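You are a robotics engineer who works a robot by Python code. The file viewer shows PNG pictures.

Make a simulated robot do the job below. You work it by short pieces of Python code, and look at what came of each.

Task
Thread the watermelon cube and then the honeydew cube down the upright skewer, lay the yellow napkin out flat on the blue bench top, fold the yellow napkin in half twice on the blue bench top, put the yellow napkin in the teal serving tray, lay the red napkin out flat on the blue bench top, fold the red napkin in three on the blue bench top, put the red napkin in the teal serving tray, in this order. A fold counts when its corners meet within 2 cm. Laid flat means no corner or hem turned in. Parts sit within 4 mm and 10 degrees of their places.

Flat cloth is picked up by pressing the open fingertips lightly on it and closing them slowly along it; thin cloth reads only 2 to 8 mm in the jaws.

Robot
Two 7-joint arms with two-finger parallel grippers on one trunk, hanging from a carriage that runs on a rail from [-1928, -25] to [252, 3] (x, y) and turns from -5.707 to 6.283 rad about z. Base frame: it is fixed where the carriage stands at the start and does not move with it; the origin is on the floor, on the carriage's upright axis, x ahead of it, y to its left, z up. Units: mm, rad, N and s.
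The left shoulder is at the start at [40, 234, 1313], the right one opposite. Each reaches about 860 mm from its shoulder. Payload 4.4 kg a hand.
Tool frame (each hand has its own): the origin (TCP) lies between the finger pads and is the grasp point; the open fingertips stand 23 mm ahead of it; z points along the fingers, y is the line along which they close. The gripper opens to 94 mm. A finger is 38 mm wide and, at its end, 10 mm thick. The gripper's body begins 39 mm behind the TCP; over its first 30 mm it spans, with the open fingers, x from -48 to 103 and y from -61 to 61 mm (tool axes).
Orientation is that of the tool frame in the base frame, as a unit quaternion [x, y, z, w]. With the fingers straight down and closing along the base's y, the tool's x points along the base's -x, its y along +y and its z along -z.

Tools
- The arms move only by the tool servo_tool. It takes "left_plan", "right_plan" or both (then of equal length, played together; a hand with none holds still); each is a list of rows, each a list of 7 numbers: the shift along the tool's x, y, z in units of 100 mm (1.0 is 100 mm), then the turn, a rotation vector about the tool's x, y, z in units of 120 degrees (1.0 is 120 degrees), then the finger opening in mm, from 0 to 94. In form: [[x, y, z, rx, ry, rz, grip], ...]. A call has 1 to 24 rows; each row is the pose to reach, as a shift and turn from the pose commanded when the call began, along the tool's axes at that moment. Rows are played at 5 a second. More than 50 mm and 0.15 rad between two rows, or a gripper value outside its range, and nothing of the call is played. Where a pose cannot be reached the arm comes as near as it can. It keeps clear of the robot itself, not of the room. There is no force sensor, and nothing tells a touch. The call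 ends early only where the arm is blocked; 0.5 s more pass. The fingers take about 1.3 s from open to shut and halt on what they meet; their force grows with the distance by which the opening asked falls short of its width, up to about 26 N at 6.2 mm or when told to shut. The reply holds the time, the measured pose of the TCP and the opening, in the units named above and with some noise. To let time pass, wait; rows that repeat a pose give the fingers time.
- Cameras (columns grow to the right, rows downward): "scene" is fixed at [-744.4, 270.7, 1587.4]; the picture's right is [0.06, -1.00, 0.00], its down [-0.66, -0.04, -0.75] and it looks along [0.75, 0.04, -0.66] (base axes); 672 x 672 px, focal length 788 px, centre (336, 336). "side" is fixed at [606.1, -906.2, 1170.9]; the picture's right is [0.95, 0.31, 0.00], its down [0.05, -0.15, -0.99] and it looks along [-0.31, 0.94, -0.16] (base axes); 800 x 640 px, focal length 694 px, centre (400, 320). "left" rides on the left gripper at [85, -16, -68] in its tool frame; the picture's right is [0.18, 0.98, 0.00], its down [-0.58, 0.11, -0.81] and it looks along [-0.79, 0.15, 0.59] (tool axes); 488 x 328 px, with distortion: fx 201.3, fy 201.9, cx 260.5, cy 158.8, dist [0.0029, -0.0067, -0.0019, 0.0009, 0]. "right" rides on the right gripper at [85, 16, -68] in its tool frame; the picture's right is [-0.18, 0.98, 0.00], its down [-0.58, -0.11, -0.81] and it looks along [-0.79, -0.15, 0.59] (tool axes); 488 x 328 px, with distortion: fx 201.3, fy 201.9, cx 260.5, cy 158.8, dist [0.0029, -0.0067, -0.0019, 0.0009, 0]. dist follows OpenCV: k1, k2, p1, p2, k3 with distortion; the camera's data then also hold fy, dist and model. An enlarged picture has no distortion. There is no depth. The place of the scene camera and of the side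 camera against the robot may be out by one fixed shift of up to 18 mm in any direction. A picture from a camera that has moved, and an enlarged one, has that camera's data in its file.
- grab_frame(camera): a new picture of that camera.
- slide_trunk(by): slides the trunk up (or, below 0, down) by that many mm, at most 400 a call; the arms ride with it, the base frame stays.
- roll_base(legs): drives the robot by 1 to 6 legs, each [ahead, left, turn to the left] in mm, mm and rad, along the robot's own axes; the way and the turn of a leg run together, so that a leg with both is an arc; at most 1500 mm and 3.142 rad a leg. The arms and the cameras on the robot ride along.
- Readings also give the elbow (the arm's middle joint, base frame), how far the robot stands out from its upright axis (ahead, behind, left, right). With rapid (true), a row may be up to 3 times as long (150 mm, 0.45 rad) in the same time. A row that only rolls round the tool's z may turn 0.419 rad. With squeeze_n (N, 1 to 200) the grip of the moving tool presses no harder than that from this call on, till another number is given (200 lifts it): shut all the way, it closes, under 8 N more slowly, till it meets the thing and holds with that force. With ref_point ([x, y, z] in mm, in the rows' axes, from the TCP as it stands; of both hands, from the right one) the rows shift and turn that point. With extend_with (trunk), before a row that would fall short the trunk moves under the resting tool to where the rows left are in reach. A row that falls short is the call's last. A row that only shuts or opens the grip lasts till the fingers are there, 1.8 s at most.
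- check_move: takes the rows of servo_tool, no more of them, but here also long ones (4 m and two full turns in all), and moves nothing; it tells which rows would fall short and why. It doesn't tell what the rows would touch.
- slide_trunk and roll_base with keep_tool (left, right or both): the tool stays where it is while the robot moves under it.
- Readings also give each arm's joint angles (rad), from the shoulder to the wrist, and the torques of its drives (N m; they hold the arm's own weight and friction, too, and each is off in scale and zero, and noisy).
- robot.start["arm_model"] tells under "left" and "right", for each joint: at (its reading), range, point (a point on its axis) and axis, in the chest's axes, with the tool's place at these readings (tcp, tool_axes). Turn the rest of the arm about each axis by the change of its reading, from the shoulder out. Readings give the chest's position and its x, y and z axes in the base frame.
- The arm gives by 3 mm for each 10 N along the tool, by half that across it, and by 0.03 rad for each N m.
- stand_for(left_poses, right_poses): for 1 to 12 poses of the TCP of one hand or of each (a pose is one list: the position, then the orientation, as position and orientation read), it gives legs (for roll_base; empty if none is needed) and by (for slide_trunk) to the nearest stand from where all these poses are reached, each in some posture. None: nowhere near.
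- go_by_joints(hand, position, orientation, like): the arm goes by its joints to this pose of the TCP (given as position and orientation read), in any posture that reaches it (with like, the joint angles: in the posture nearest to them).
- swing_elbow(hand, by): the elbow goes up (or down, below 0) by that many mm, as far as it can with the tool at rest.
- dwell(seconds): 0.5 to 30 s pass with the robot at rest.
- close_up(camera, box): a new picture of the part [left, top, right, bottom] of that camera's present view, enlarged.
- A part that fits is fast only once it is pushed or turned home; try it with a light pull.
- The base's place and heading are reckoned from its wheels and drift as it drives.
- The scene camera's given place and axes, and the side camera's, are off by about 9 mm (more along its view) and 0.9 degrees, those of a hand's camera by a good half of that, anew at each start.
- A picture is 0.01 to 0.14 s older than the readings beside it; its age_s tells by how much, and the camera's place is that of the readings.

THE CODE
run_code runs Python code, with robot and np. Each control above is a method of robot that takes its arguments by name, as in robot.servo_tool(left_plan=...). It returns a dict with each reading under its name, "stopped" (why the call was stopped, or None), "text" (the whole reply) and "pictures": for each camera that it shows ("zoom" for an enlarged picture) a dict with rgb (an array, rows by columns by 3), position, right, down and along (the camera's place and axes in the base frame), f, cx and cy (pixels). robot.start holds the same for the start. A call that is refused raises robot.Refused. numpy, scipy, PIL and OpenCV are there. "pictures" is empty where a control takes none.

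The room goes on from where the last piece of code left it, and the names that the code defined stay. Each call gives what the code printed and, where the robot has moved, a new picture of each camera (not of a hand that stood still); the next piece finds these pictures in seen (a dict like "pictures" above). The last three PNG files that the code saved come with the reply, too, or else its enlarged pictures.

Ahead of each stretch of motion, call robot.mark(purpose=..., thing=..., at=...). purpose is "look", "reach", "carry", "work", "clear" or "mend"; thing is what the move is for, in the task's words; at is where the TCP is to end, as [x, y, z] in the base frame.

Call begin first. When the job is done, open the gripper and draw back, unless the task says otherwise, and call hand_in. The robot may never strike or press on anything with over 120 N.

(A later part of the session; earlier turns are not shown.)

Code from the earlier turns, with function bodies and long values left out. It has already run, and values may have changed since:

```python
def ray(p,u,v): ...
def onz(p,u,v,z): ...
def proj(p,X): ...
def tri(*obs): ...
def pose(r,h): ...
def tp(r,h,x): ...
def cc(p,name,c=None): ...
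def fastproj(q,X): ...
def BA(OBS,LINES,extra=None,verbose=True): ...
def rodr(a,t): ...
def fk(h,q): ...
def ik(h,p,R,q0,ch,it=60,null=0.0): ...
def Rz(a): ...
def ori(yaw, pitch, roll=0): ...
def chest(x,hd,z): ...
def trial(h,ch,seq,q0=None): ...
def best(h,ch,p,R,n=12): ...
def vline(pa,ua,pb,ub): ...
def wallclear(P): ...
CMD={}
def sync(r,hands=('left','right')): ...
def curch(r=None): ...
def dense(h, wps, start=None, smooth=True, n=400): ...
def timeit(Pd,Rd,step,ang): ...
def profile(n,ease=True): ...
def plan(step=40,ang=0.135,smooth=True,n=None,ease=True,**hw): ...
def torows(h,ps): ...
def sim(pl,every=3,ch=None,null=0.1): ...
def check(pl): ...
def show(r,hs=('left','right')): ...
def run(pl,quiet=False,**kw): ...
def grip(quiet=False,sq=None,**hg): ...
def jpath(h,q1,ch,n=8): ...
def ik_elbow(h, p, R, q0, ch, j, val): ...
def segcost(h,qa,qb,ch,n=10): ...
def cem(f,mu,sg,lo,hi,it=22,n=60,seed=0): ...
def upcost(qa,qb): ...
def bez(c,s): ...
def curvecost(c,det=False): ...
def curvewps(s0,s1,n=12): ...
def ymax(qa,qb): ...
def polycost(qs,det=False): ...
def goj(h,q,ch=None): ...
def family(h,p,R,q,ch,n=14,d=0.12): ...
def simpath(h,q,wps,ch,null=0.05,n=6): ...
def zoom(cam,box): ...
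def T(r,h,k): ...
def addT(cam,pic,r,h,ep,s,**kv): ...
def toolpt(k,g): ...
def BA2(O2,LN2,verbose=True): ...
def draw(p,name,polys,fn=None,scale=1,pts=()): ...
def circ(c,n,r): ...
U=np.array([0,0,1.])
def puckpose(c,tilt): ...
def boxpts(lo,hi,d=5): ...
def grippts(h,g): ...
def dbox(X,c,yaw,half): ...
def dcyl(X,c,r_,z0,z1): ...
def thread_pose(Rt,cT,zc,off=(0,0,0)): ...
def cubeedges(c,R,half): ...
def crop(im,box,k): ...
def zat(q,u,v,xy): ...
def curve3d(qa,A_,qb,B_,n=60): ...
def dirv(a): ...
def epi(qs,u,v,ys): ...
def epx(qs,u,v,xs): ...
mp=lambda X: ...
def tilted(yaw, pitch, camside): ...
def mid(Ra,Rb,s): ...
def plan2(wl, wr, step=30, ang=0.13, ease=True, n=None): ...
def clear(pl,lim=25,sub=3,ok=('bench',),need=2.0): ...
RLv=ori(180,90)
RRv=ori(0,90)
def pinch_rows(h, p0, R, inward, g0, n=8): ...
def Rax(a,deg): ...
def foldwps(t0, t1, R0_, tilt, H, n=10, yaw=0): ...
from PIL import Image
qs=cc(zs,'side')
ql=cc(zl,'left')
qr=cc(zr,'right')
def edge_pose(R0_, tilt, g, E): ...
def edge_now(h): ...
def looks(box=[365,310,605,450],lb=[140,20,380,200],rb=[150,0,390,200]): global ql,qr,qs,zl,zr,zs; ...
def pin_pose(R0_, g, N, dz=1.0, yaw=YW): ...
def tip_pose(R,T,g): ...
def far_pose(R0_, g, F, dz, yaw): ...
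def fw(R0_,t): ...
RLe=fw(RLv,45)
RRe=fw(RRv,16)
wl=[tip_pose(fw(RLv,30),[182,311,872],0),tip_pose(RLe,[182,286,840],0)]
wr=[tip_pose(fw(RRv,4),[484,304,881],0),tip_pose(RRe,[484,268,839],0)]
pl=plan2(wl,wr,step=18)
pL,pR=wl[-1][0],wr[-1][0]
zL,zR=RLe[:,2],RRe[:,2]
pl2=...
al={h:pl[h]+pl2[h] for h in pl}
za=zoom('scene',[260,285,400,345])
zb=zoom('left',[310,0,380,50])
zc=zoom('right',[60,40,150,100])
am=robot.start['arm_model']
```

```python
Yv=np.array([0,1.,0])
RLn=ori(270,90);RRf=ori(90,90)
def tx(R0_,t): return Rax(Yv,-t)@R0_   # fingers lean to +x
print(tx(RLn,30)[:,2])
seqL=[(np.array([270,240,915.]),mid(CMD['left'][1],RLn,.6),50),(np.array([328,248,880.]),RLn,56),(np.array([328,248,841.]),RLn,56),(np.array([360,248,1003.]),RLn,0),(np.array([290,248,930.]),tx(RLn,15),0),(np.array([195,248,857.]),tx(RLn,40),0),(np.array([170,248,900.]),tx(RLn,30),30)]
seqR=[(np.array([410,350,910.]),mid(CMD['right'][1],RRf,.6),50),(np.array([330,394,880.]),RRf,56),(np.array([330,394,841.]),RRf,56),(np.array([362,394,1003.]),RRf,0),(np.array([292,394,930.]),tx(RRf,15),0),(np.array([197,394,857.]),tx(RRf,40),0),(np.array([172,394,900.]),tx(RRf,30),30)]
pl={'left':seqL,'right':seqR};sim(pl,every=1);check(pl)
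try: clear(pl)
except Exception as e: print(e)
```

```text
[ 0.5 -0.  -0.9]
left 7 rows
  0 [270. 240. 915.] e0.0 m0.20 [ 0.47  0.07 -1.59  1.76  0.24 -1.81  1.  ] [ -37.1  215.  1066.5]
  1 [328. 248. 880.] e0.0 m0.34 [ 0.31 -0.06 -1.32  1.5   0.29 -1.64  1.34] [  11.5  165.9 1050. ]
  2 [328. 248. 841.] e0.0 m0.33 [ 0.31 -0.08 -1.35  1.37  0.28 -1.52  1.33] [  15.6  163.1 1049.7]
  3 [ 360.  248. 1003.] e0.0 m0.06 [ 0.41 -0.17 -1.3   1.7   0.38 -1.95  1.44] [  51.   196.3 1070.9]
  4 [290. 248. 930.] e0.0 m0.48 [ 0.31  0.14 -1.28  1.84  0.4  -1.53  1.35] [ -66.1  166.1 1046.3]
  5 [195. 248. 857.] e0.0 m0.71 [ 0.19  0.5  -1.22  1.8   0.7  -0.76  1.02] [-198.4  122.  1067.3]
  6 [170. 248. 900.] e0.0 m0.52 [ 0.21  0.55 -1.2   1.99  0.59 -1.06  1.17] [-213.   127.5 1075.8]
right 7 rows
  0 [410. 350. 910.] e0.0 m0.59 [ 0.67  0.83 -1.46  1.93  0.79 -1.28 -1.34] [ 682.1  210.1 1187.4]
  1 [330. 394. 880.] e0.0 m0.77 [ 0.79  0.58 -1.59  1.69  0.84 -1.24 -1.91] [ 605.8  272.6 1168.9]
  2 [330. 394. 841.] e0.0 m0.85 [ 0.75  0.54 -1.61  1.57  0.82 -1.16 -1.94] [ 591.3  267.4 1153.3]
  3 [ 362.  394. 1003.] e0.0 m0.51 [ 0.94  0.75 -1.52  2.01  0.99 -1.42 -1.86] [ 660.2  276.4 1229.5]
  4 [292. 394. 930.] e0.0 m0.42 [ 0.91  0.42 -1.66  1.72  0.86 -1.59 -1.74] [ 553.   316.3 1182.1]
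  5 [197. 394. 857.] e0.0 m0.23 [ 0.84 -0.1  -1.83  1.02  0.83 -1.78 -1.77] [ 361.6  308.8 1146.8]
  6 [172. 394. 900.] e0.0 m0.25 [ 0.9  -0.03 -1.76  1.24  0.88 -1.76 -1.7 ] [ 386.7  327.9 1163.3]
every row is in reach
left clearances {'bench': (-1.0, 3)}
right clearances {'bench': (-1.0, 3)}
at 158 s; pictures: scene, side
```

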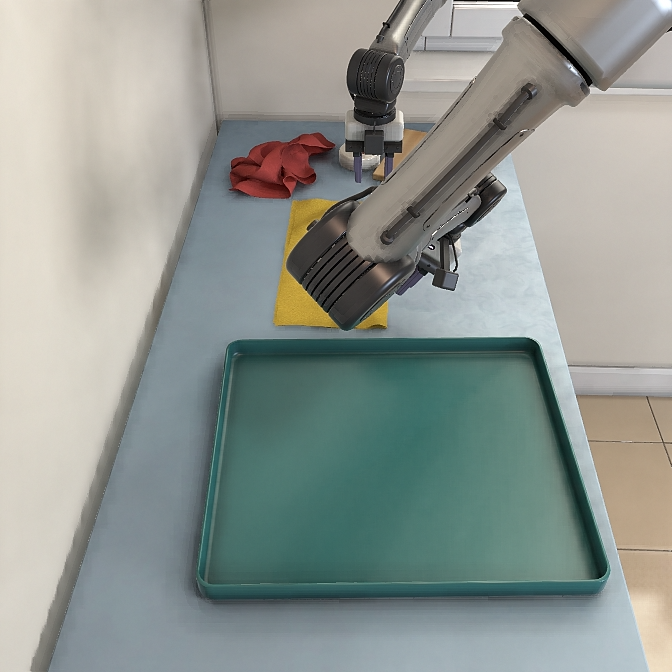

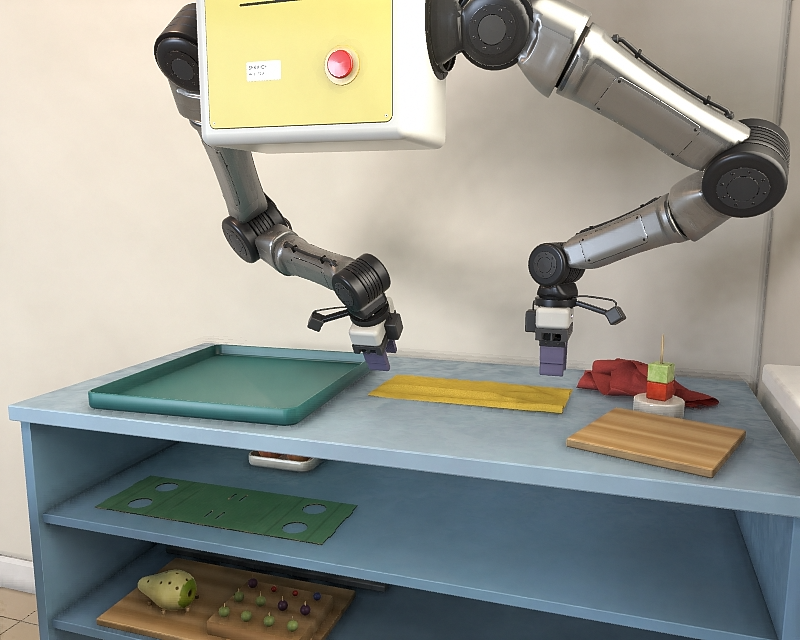

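```python
PL=np.array([326.5,251,840.0]);PR=np.array([329.5,391,840.3])
wl=[(np.array([285,243,905.]),mid(CMD['left'][1],RLn,.72),52),(PL+U*28,RLn,56),(PL,RLn,56)]
wr=[(np.array([385,358,905.]),mid(CMD['right'][1],RRf,.72),52),(PR+U*28,RRf,56),(PR,RRf,56)]
pl=plan2(wl,wr,step=26,ang=0.135);print(len(pl['left']));clear(pl);check(pl)
robot.mark(purpose='reach',thing='yellow napkin',at=list(map(float,PR)))
r=run(pl);looks([400,310,580,440],[60,0,488,260],[0,0,440,260])
```

```text
16
left clearances {'bench': (-2.0, 16)}
right clearances {'bench': (-1.7, 16)}
every row is in reach
left [328.8 251.2 844.3] dev [2.3 0.2 4.3] 0.003 grip 56.0 q [ 0.3  -0.08 -1.33  1.37  0.28 -1.53  1.32] elb [19.8, 159.5, 1047.3]
right [329.3 390.9 844.7] dev [-0.2 -0.1  4.4] 0.007 grip 56.1 q [ 0.76  0.55 -1.63  1.59  0.82 -1.15 -1.93] elb [591.3, 271.1, 1162.0]
t 161.9 chest [189.1, 1.5, 1402.1] stopped None
at 162 s; pictures: scene, right, left, side, a.png, b.png, c.png
```

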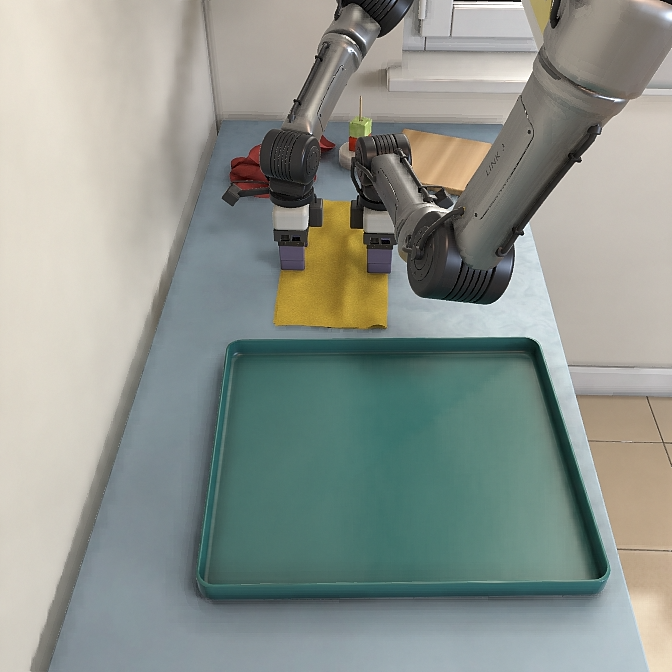

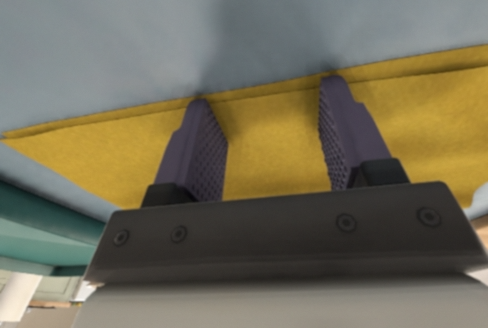

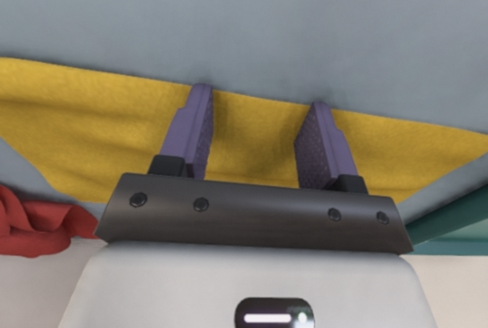

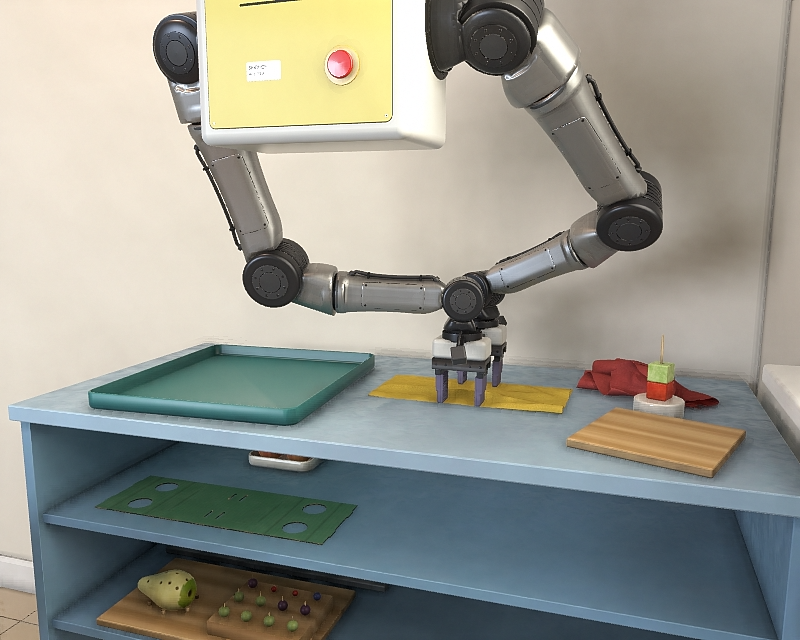

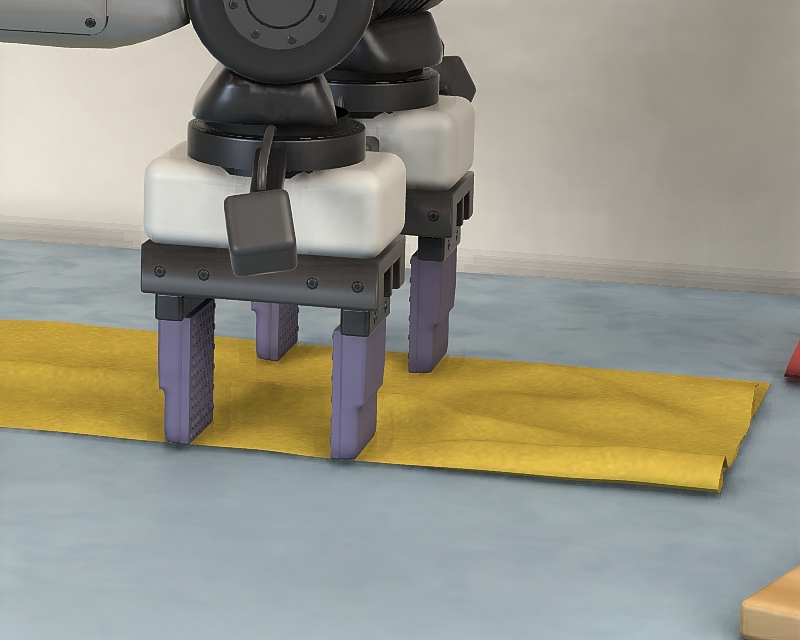

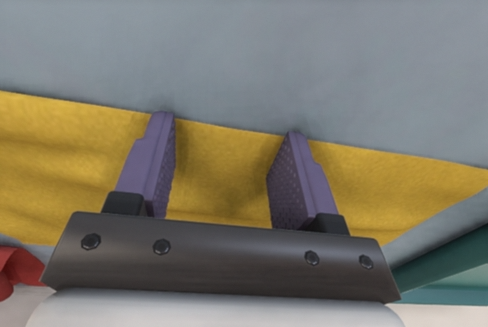

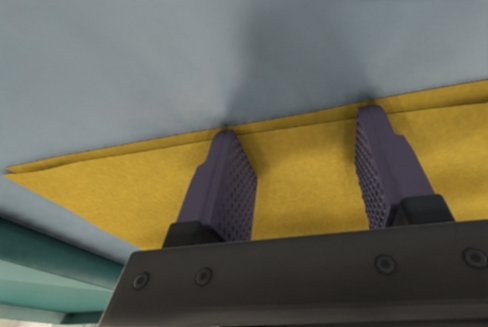

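```python
gs=list(np.linspace(56,4,12)[1:])+[0]
pl={'left':[(PL,RLn,g) for g in gs],'right':[(PR,RRf,g) for g in gs]}
robot.mark(purpose='work',thing='yellow napkin, second fold',at=list(map(float,PR)))
r=run(pl);looks([360,310,590,440],[180,40,340,170],[180,40,340,170])
```

```text
left [328.6 250.9 844.5] dev [ 2.1 -0.1  4.5] 0.001 grip 2.2 q [ 0.3  -0.08 -1.33  1.37  0.28 -1.53  1.32] elb [19.6, 163.6, 1049.3]
right [328.7 392.6 844.8] dev [-0.8  1.6  4.5] 0.011 grip 2.2 q [ 0.76  0.55 -1.63  1.59  0.82 -1.15 -1.93] elb [592.8, 271.0, 1155.8]
t 167.3 chest [187.5, 3.6, 1400.5] stopped None
at 167 s; pictures: scene, right, left, side, a.png, b.png, c.png
```

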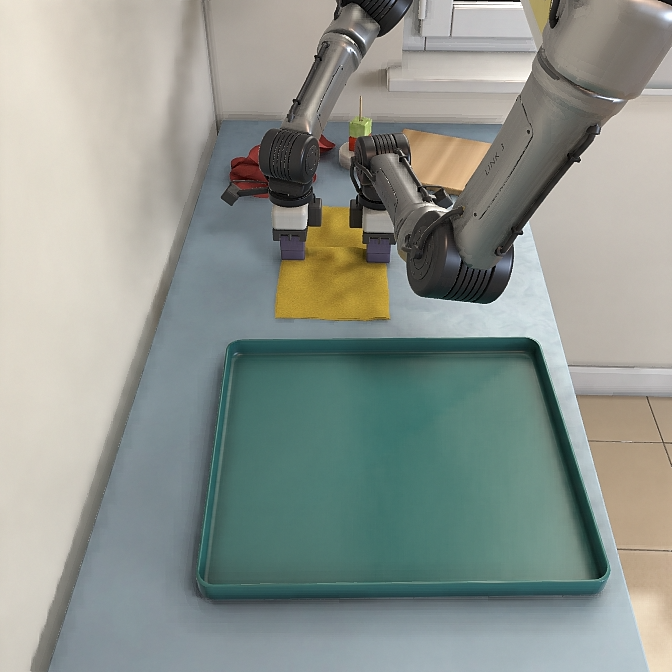

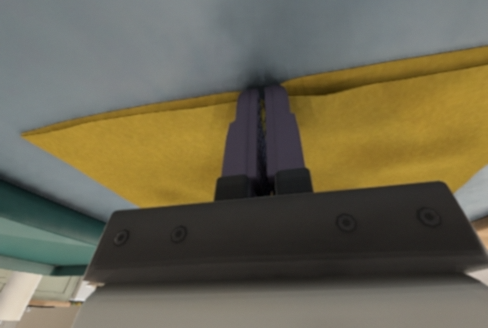

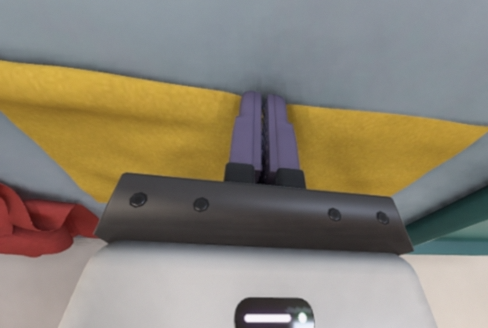

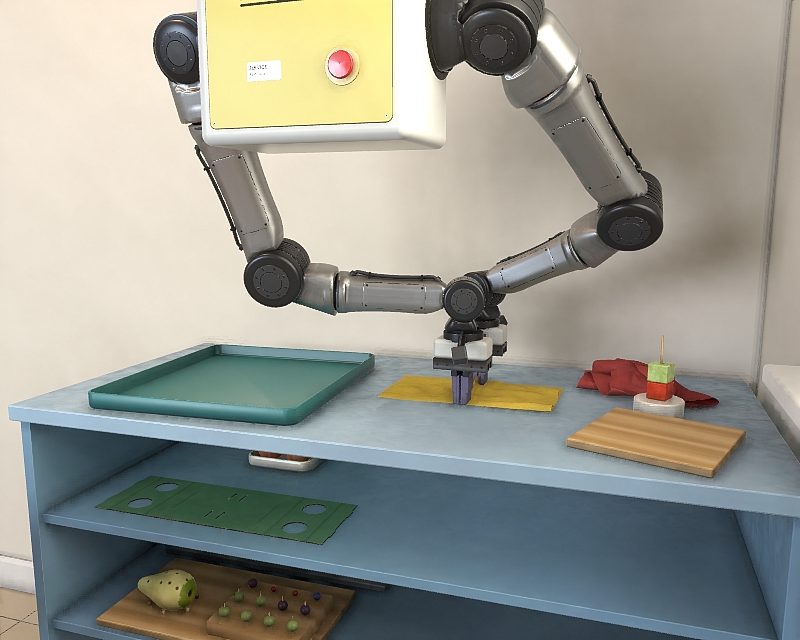

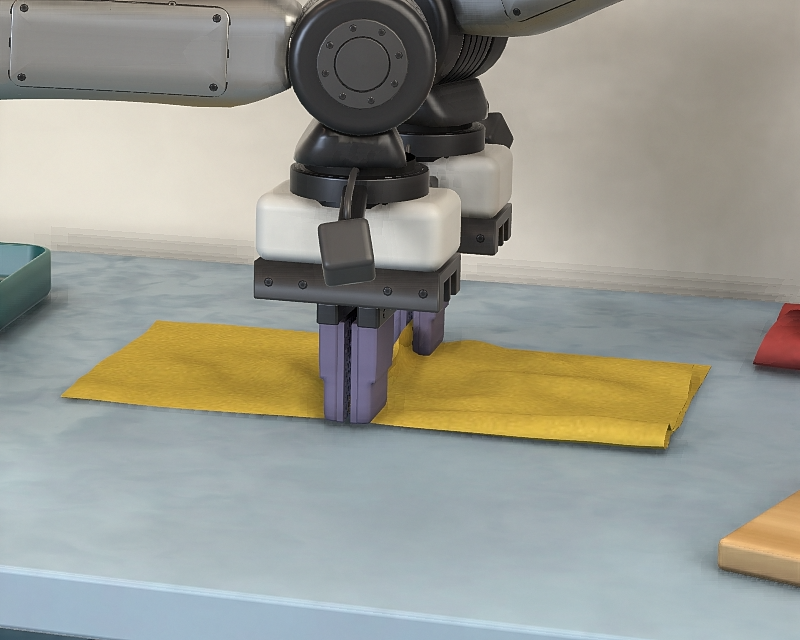

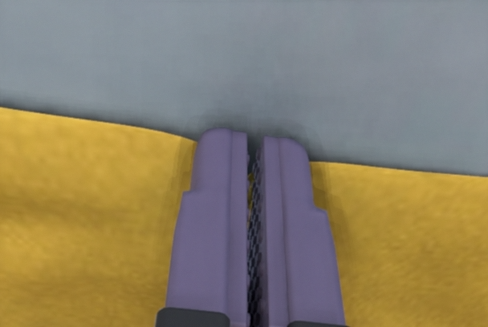

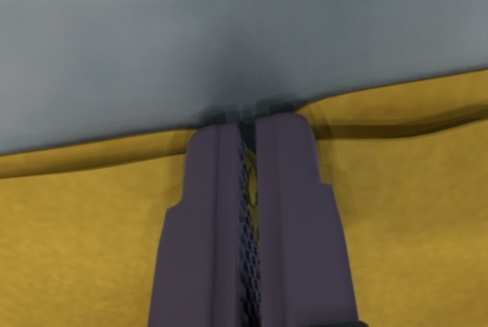

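```python
print('near L',onz(qs,61,398,820.3),'near R',onz(qs,668,448,820.3),'far L',onz(qs,156,321,821),'far R B',onz(qs,711,366,820.3),'T',onz(qs,692,364,823))
zc=zoom('scene',[260,195,400,335]);qc=cc(zc,'scene');Image.fromarray(zc['rgb']).save('/tmp/a.png')
qq=cc(seen['right'],'right');print('far L',onz(qq,21,133,820.5))
```

```text
near L [176.6 230.1 820.3] near R [487.1 244.5 820.3] far L [171.  403.8 821. ] far R B [491.1 410.7 820.3] T [481.7 401.1 823. ]
far L [171.8 406.4 820.5]
at 167 s; pictures: a.png
```

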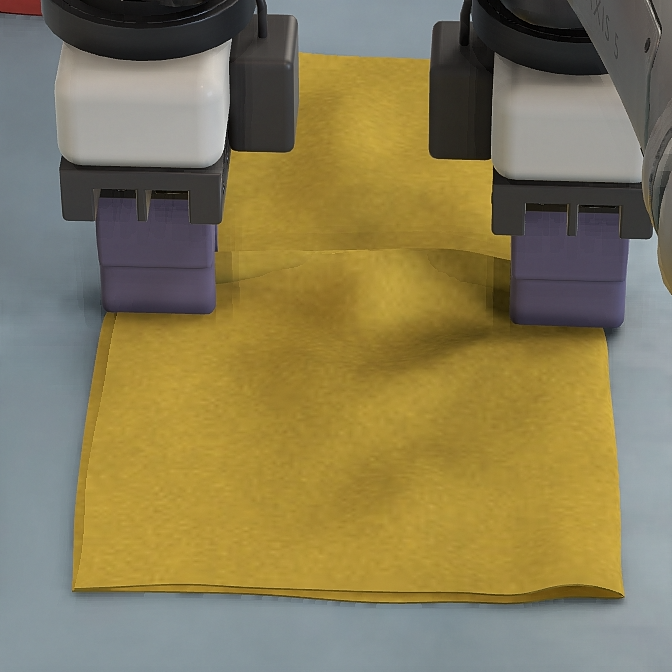

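```python
wl=[(PL+[1,0,25],RLn,0),(np.array([352,251,1012.]),tx(RLn,6),0)]
wr=[(PR+[1,0,25],RRf,0),(np.array([354,391,1012.]),tx(RRf,6),0)]
pl=plan2(wl,wr,step=22);print(len(pl['left']));clear(pl);check(pl)
robot.mark(purpose='work',thing='yellow napkin, second fold',at=list(map(float,wr[-1][0])))
r=run(pl);looks([400,260,560,420],[160,0,360,170],[160,0,360,170])
```

```text
10
left clearances {'bench': (1.6, 1)}
right clearances {'bench': (1.9, 1)}
every row is in reach
left [ 352.8  252.7 1014.1] dev [0.8 1.7 2.1] 0.001 grip 2.2 q [ 0.36 -0.14 -1.24  1.78  0.35 -1.91  1.39] elb [34.1, 184.5, 1062.7]
right [ 353.4  391.1 1012.4] dev [-0.6  0.1  0.4] 0.006 grip 2.2 q [ 0.98  0.7  -1.55  2.02  0.98 -1.54 -1.8 ] elb [643.1, 292.7, 1232.3]
t 169.8 chest [188.4, 2.2, 1403.1] stopped None
at 170 s; pictures: scene, right, left, side, a.png, b.png, c.png
```

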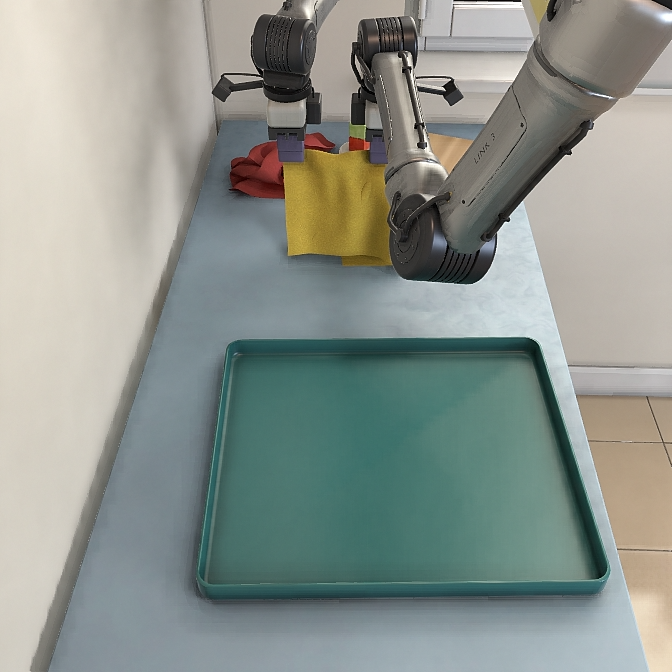

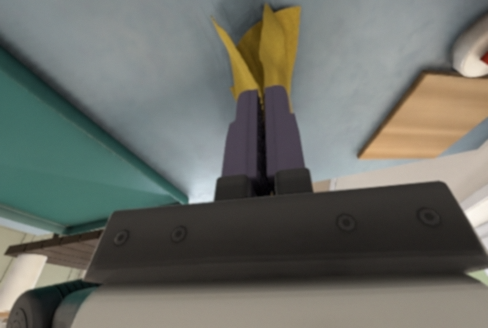

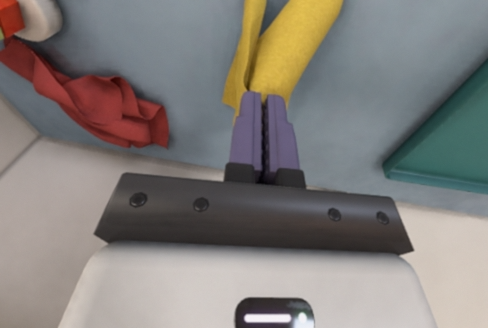

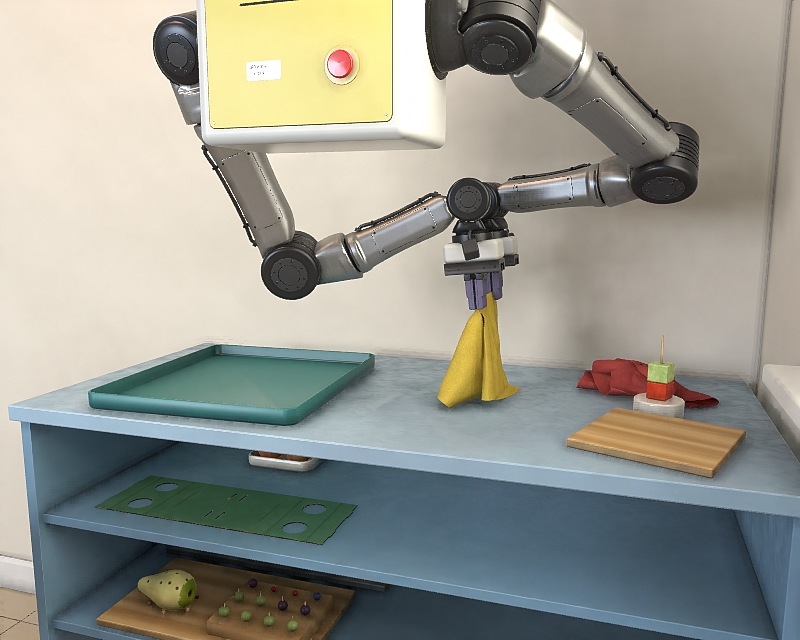

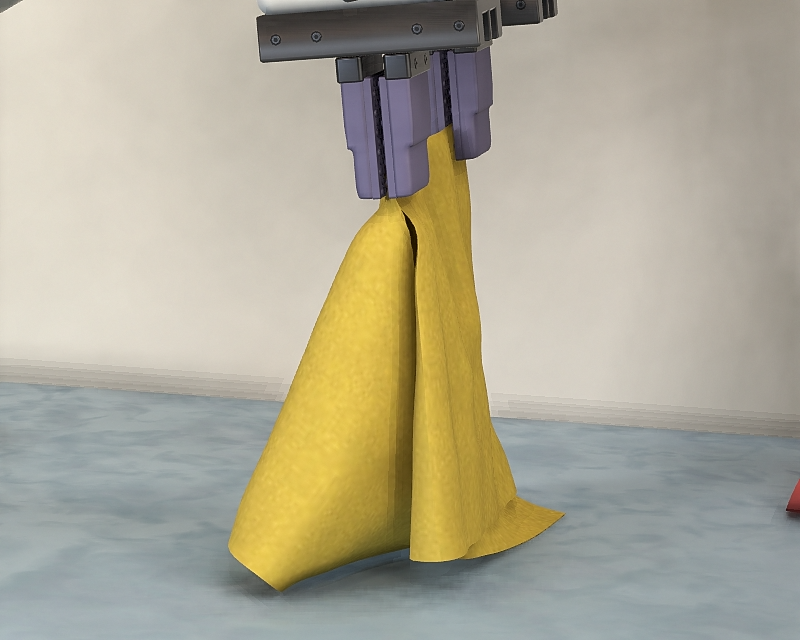

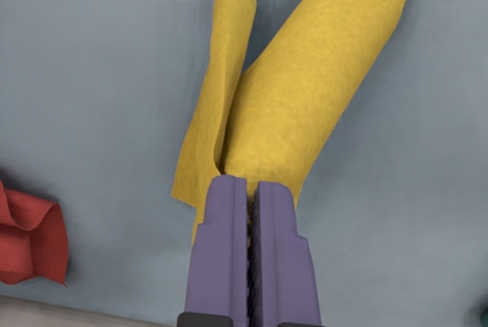

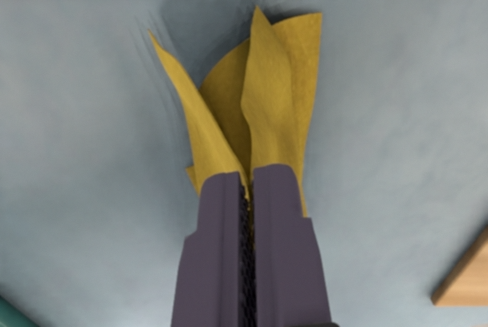

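```python
za=zoom('scene',[270,130,420,280]);zb=zoom('right',[190,0,330,110]);zc=zoom('left',[200,0,340,110])
for z,n in[(za,'a'),(zb,'b'),(zc,'c')]: Image.fromarray(z['rgb']).save(f'/tmp/{n}.png')
qa=cc(za,'scene');qb=cc(zb,'right');qc=cc(zc,'left')
print('flat corner',onz(qs,566,513,820.3),onz(qr,322,13,820.3),onz(ql,172,196,820.3))
print('low point',onz(qs,280,590,820.3))
```

```text
flat corner [413.4 382.9 820.3] [412.1 382.6 820.3] [413.3 382.9 820.3]
low point [317.4 211.6 820.3]
at 172 s; pictures: a.png, b.png, c.png
```

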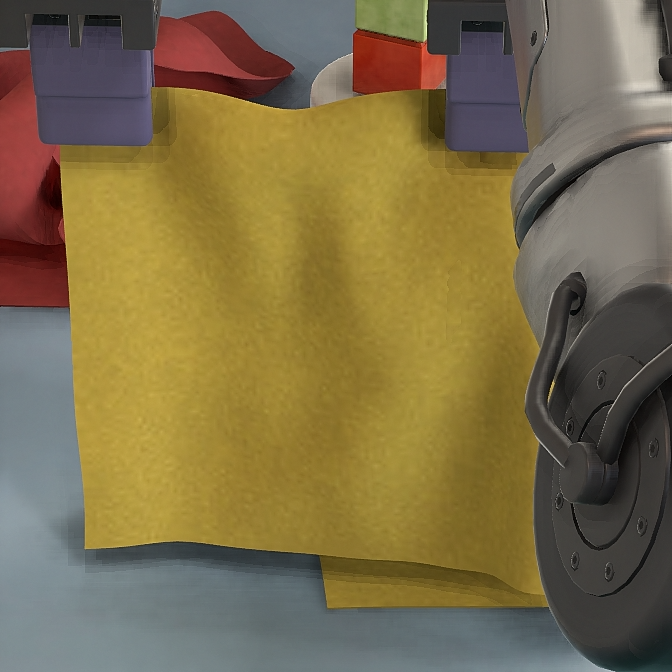

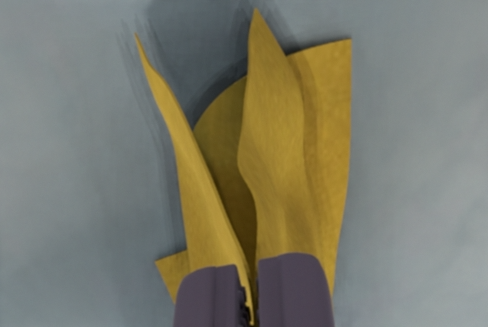

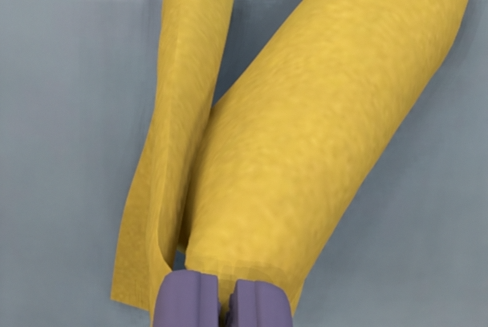

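```python
pL,RL_=CMD['left'];pR,RR_=CMD['right']
wl=[(pL+[-6,-25,22],RL_,40),(np.array([250,235,1040.]),ori(225,115),50),(np.array([185,330,1010.]),ori(172,195),60)]
wr=[(pR+[0,5,22],RR_,0),(np.array([365,410,1200.]),ori(60,98),0),(np.array([360,410,1455.]),ori(20,112),0)]
pl=plan2(wl,wr,step=36,ang=0.135)
print(len(pl['left']));sim(pl);clear(pl);check(pl)
```

```text
22
left 22 rows
  2 [ 328.7  226.6 1036.8] e0.0 m0.09 [ 0.47 -0.05 -1.4   1.96  0.42 -1.92  1.43] [   4.8  219.1 1074.1]
  5 [ 279.9  230.4 1039.5] e0.0 m0.23 [ 0.65  0.12 -1.58  2.15  0.41 -1.78  1.29] [ -58.9  270.7 1103.2]
  8 [ 245.1  236.5 1039.9] e0.0 m0.23 [ 0.75  0.29 -1.73  2.29  0.28 -1.55  1.11] [-120.   293.8 1131.9]
  11 [ 222.8  249.  1037.4] e0.0 m0.19 [ 0.72  0.53 -1.75  2.32  0.06 -1.02  1.  ] [-207.3  266.1 1146.2]
  14 [ 203.8  269.3 1031.6] e0.0 m0.32 [ 0.65  0.7  -1.68  2.2  -0.12 -0.39  0.95] [-262.   230.1 1158.3]
  17 [ 190.4  296.  1022.6] e0.0 m0.56 [ 0.49  0.72 -1.46  1.95 -0.24  0.25  0.92] [-266.9  193.5 1138.4]
  20 [ 185.1  325.5 1011.7] e0.0 m0.88 [ 0.44  0.6  -1.32  1.63 -0.22  0.8   0.81] [-229.5  193.3 1111.1]
  21 [ 185.  330. 1010.] e0.0 m0.93 [ 0.44  0.57 -1.31  1.58 -0.22  0.88  0.8 ] [-221.4  196.  1107.5]
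right 22 rows
  2 [ 355.4  400.8 1070.6] e0.0 m0.42 [ 1.09  0.73 -1.52  2.07  1.15 -1.59 -1.69] [ 652.5  303.9 1265.9]
  5 [ 362.   407.9 1144.7] e0.0 m0.39 [ 1.22  0.79 -1.45  2.12  1.38 -1.61 -1.49] [ 668.8  308.  1308.8]
  8 [ 365.   410.  1213.9] e0.0 m0.38 [ 1.36  0.83 -1.41  2.14  1.6  -1.61 -1.29] [ 680.9  308.2 1351. ]
  11 [ 364.9  410.  1278.1] e0.0 m0.38 [ 1.51  0.85 -1.39  2.13  1.79 -1.61 -1.14] [ 687.2  306.9 1391.2]
  14 [ 364.3  410.  1339.5] e0.0 m0.40 [ 1.64  0.86 -1.37  2.1   1.95 -1.6  -0.99] [ 690.8  302.3 1428.1]
  17 [ 362.9  410.  1397.5] e0.0 m0.41 [ 1.76  0.87 -1.36  2.04  2.09 -1.6  -0.85] [ 691.5  296.4 1460.7]
  20 [ 360.5  410.  1448.1] e0.0 m0.41 [ 1.87  0.86 -1.36  1.98  2.19 -1.6  -0.71] [ 689.7  290.9 1487.4]
  21 [ 360.  410. 1455.] e0.0 m0.41 [ 1.88  0.86 -1.36  1.97  2.2  -1.6  -0.69] [ 689.3  289.8 1491.6]
left clearances {}
right clearances {}
every row is in reach
at 172 s; pictures: scene, side
```

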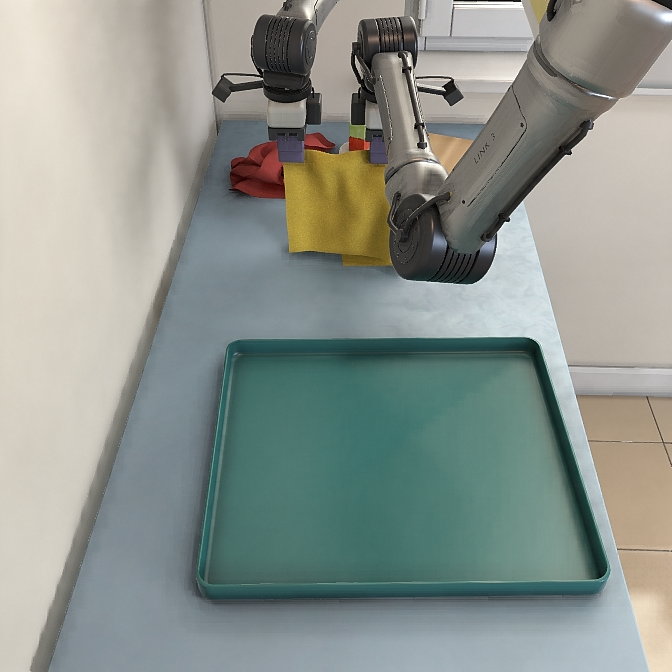

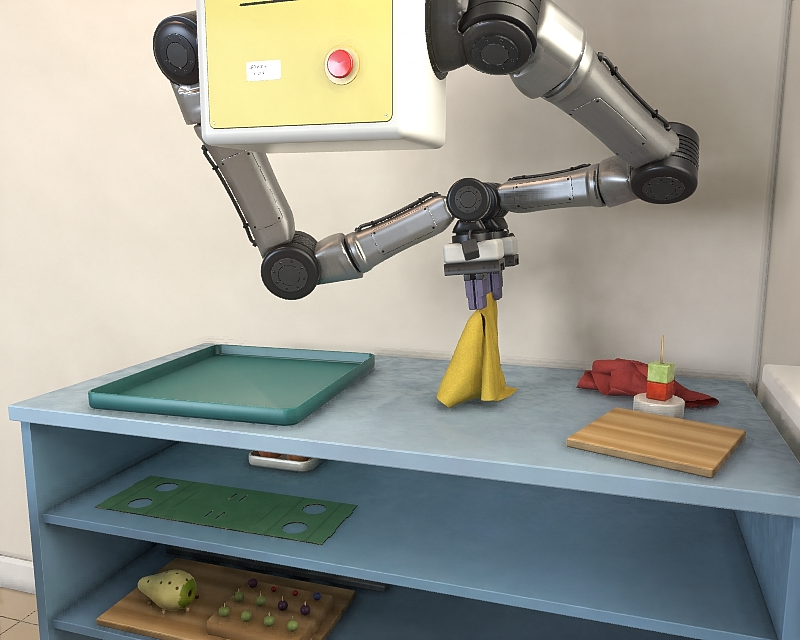

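```python
robot.mark(purpose='mend',thing='yellow napkin, lower ply dropped out',at=[360,410,1455])
pl={'left':[(pL,RL_,16),(pL+[0,-2,3],RL_,26)]+[(p,R,max(g,30)) for p,R,g in pl['left']],'right':[(pR,RR_,0)]*2+pl['right']}
r=run(pl)
```

```text
left [ 185.6  331.3 1013. ] dev [0.6 1.3 3. ] 0.006 grip 59.7 q [ 0.56  0.59 -1.48  1.59 -0.04  0.86  0.67] elb [-222.9, 221.7, 1125.5]
right [ 357.5  411.1 1454. ] dev [-2.5  1.1 -1. ] 0.007 grip 2.5 q [ 1.63  0.79 -1.03  1.97  2.11 -1.78 -0.57] elb [672.8, 318.7, 1435.2]
t 177.6 chest [188.9, 1.4, 1401.1] stopped None
at 178 s; pictures: scene, right, left, side
```

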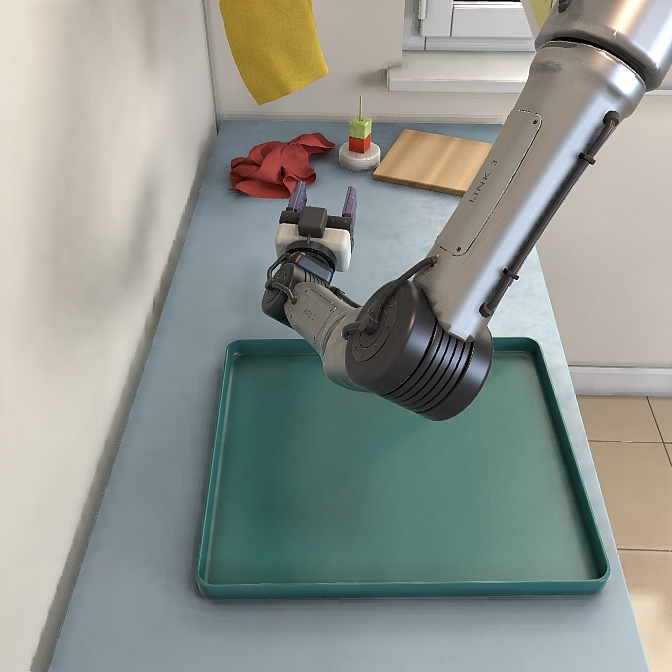

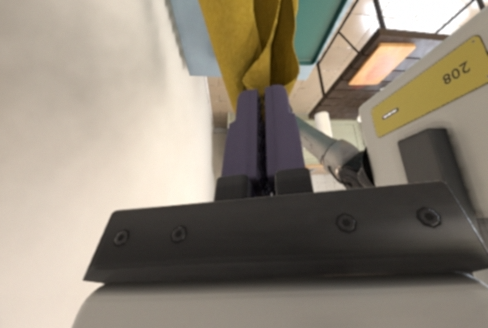

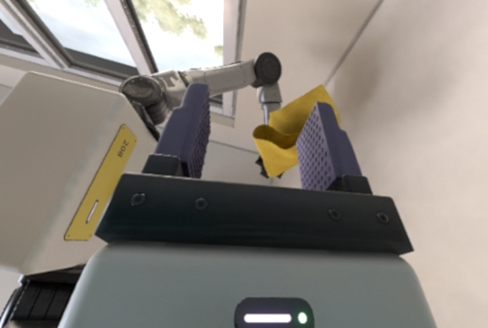

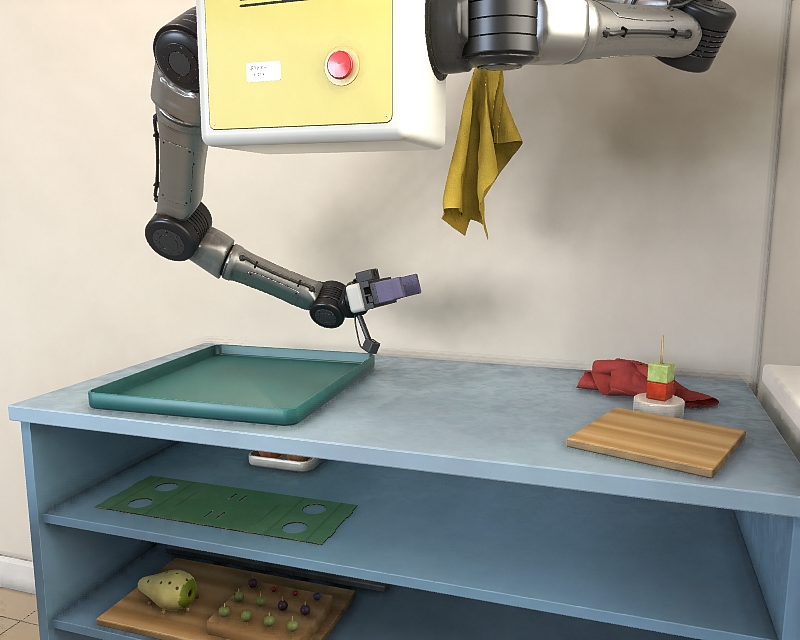

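```python
import time
time.sleep(3)
za=zoom('side',[400,70,570,260]);zb=zoom('scene',[200,0,350,130]);zc=zoom('left',[230,60,370,200])
for z,n in[(za,'a'),(zb,'b'),(zc,'c')]: Image.fromarray(z['rgb']).save(f'/tmp/{n}.png')
qa=cc(za,'side');qb=cc(zb,'scene');qc=cc(zc,'left')
```

```text
at 178 s; pictures: a.png, b.png, c.png
```

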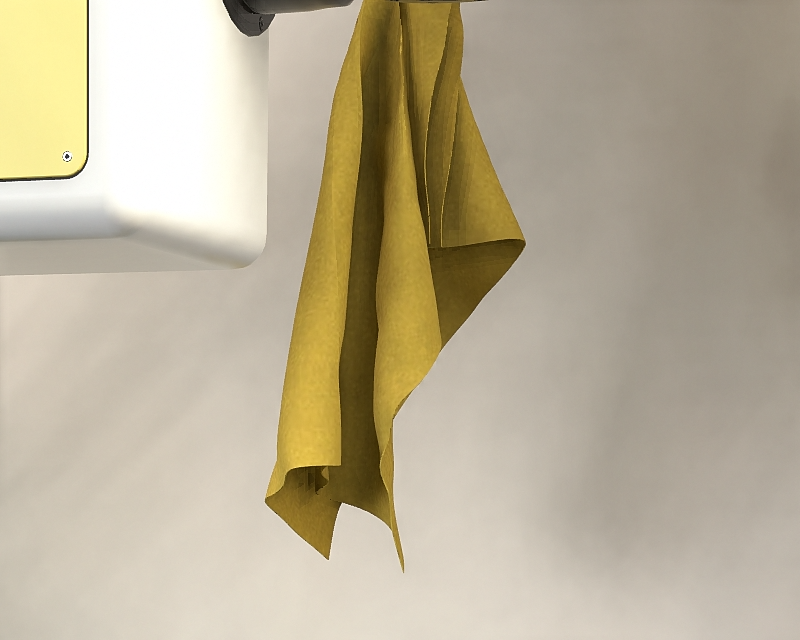

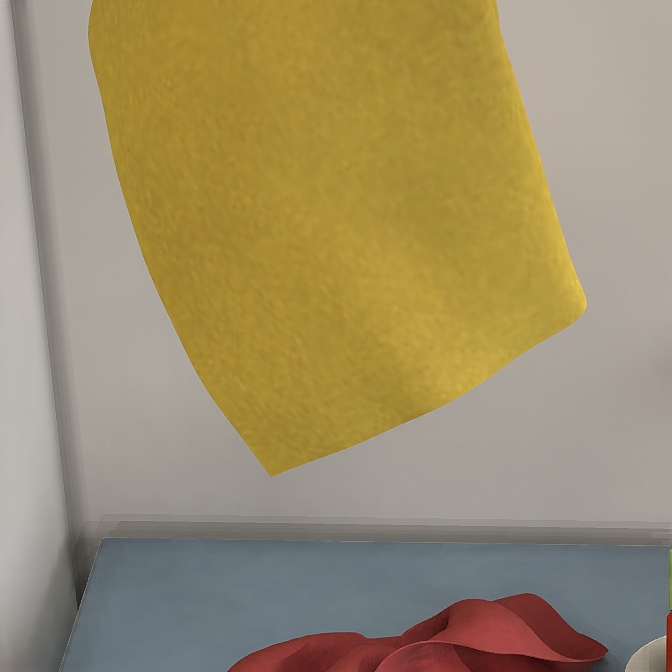

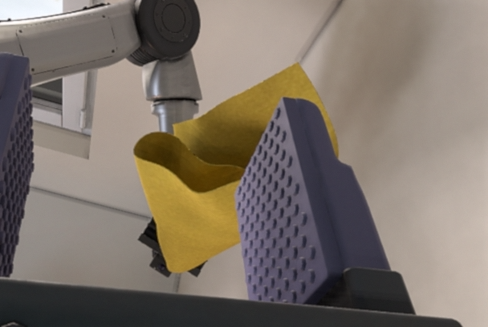

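```python
C1=tri((qa,329,560),(qb,271,476));print(C1)
C2=tri((qa,404,573),(qc,298,63));print(C2)
def onray_epi(q1,uv,q2,poly):
    best=None
    P=np.array(poly,float)
    for i in range(len(P)-1):
        for s in np.linspace(0,1,21):
            w=P[i]*(1-s)+P[i+1]*s;X,e=tri((q1,*uv),(q2,*w))
            if best is None or e.sum()<best[1]: best=(X,e.sum(),w)
    return best
for uv in [(315,548),(295,530),(266,501)]:
    print('hem',onray_epi(qa,uv,qb,[(271,476),(360,443),(440,405),(520,355),(585,315)]))
for uv in [(333,535),(341,503)]:
    print('side',onray_epi(qa,uv,qb,[(271,476),(200,375),(150,275),(110,150)]))
```

```text
(array([ 285.3,  423.4, 1105.8]), array([0.1, 0.1]))
(array([ 335.2,  400.9, 1099.5]), array([1., 1.]))
hem (array([ 280.1,  410. , 1113.2]), np.float64(0.0643508735343327), array([311.1, 461.1]))
hem (array([ 272.9,  391.2, 1123.9]), np.float64(0.05059782200960919), array([368. , 439.2]))
hem (array([ 262.3,  366.7, 1140.6]), np.float64(0.0908809781416179), array([444. , 402.5]))
side (array([ 285.3,  432.3, 1120.1]), np.float64(0.08766035738893277), array([239.1, 430.6]))
side (array([ 287. ,  443.9, 1138.5]), np.float64(0.012076669204075238), array([197.5, 370. ]))
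at 178 s; pictures: none, as the robot has not moved
```

```python
def nrm(v): return np.array(v,float)/np.linalg.norm(v)
c1=C1[0];eh=nrm(np.array([272.9,391.2,1123.9])-c1);es=nrm(np.array([287,443.9,1138.5])-c1)
nn=nrm(np.cross(eh,es));bis=nrm(eh+es);sd=nrm(np.cross(nn,bis));sd*=np.sign(sd@es)
def corner_R(a):
    z=bis*np.cos(np.radians(a))+sd*np.sin(np.radians(a));x=-bis*np.sin(np.radians(a))+sd*np.cos(np.radians(a))
    return np.stack([x,np.cross(z,x),z],1)
Rg=corner_R(40);print(Rg.round(2))
G1=c1-10*Rg[:,0]+8*Rg[:,2];print(G1)
wl=[(np.array([240,365,1030.]),mid(CMD['left'][1],Rg,.75),44),(G1-60*Rg[:,2],Rg,38)]
pl=plan(step=30,left=wl);sim(pl);clear(pl)
pl={'left':pl['left']+[(G1,Rg,38)]};check(pl)
```

```text
[[ 0.3 -0.9  0. ]
 [ 0.8  0.3  0.4]
 [-0.4 -0.1  0.9]]
[ 282.1  418.3 1117.1]
left 14 rows
  2 [ 190.7  333.4 1011.6] e0.0 m0.93 [ 0.33  0.53 -1.26  1.57  0.05  0.88  0.39] [-207.5  165.3 1084.7]
  5 [ 207.8  344.3 1017.1] e0.0 m0.76 [ 0.15  0.36 -1.05  1.48  0.14  0.99  0.09] [-151.   114.9 1047.6]
  8 [ 231.4  359.5 1026.2] e0.0 m0.54 [ 0.07  0.13 -0.91  1.32  0.19  1.19 -0.15] [ -70.3   91.2 1029.1]
  11 [ 263.9  380.6 1047.8] e0.0 m0.29 [ 0.11 -0.11 -0.82  1.1   0.25  1.45 -0.37] [  19.4  104.4 1035.8]
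  13 [ 281.7  392.3 1063.1] e0.0 m0.19 [ 0.17 -0.21 -0.81  0.99  0.31  1.57 -0.47] [  55.2  124.1 1047.9]
left clearances {'tray': (5.4, 8), 'bench': (22.9, 10)}
every row is in reach
at 178 s; pictures: scene, side
```

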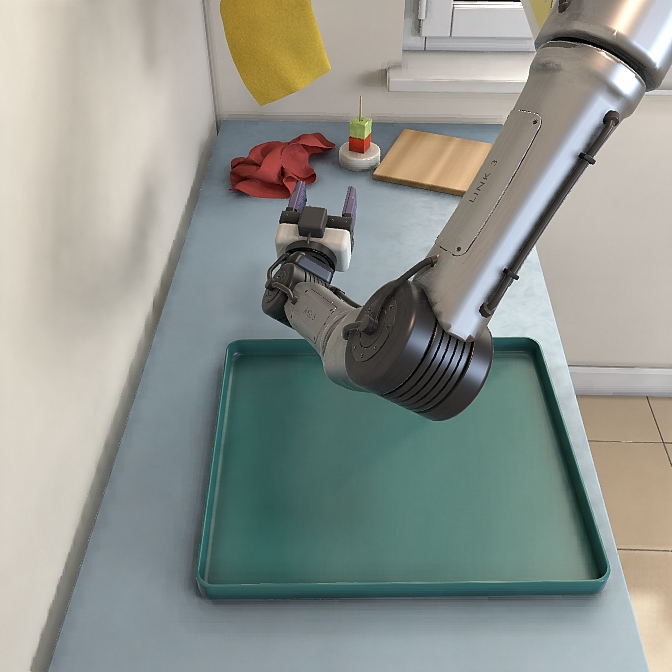

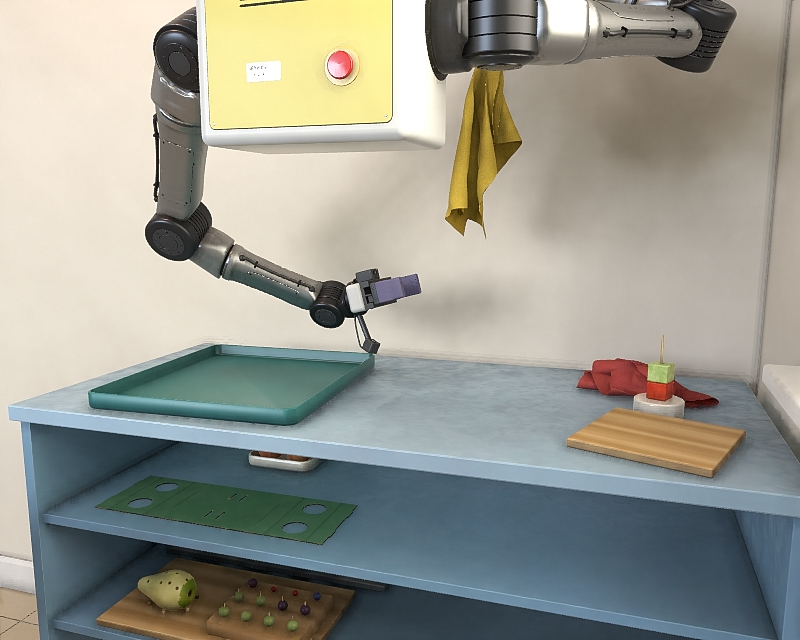

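```python
p0_,R0_=CMD['left'];W0=p0_-162*R0_[:,2];W1=G1-(162+45)*Rg[:,2]
wl=[]
for s in (.25,.5,.75,1):
    R=mid(R0_,Rg,s);wl.append((W0*(1-s)+W1*s-U*10*np.sin(np.pi*s)+162*R[:,2],R,60-22*s))
pl=plan(step=30,left=wl);sim(pl);clear(pl);check(pl)
robot.mark(purpose='reach',thing='yellow napkin corner',at=list(map(float,G1)))
r=run(pl)
za=zoom('side',[420,170,520,290]);zb=zoom('scene',[220,50,330,160]);zc=zoom('left',[180,0,350,170])
for z,n in[(za,'a'),(zb,'b'),(zc,'c')]: Image.fromarray(z['rgb']).save(f'/tmp/{n}.png')
qa=cc(za,'side');qb=cc(zb,'scene');qc=cc(zc,'left')
```

```text
left 14 rows
  2 [ 226.4  362.9 1023.2] e0.0 m0.84 [ 0.39  0.44 -1.25  1.51  0.05  0.84  0.43] [-176.6  189.  1080.4]
  5 [ 256.9  392.7 1041.3] e0.0 m0.64 [ 0.25  0.24 -1.03  1.39  0.12  0.92  0.14] [-105.3  151.6 1046.1]
  8 [ 272.2  407.1 1059.7] e0.0 m0.43 [ 0.17  0.03 -0.88  1.27  0.18  1.1  -0.13] [ -31.9  125.7 1034.5]
  11 [ 280.   404.8 1073. ] e0.0 m0.25 [ 0.15 -0.15 -0.79  1.11  0.25  1.38 -0.37] [  33.6  119.4 1041.5]
  13 [ 281.8  398.8 1076.6] e0.0 m0.20 [ 0.16 -0.2  -0.8   1.04  0.3   1.52 -0.47] [  53.7  123.8 1047.4]
left clearances {}
every row is in reach
left [ 282.6  399.6 1076.6] dev [ 0.8  0.8 -0. ] 0.007 grip 38.2 q [ 0.26 -0.14 -1.    1.04  0.51  1.57 -0.59] elb [33.6, 151.1, 1048.7]
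t 182.6 chest [188.5, 1.3, 1401.9] stopped None
at 183 s; pictures: scene, left, side, a.png, b.png, c.png
```

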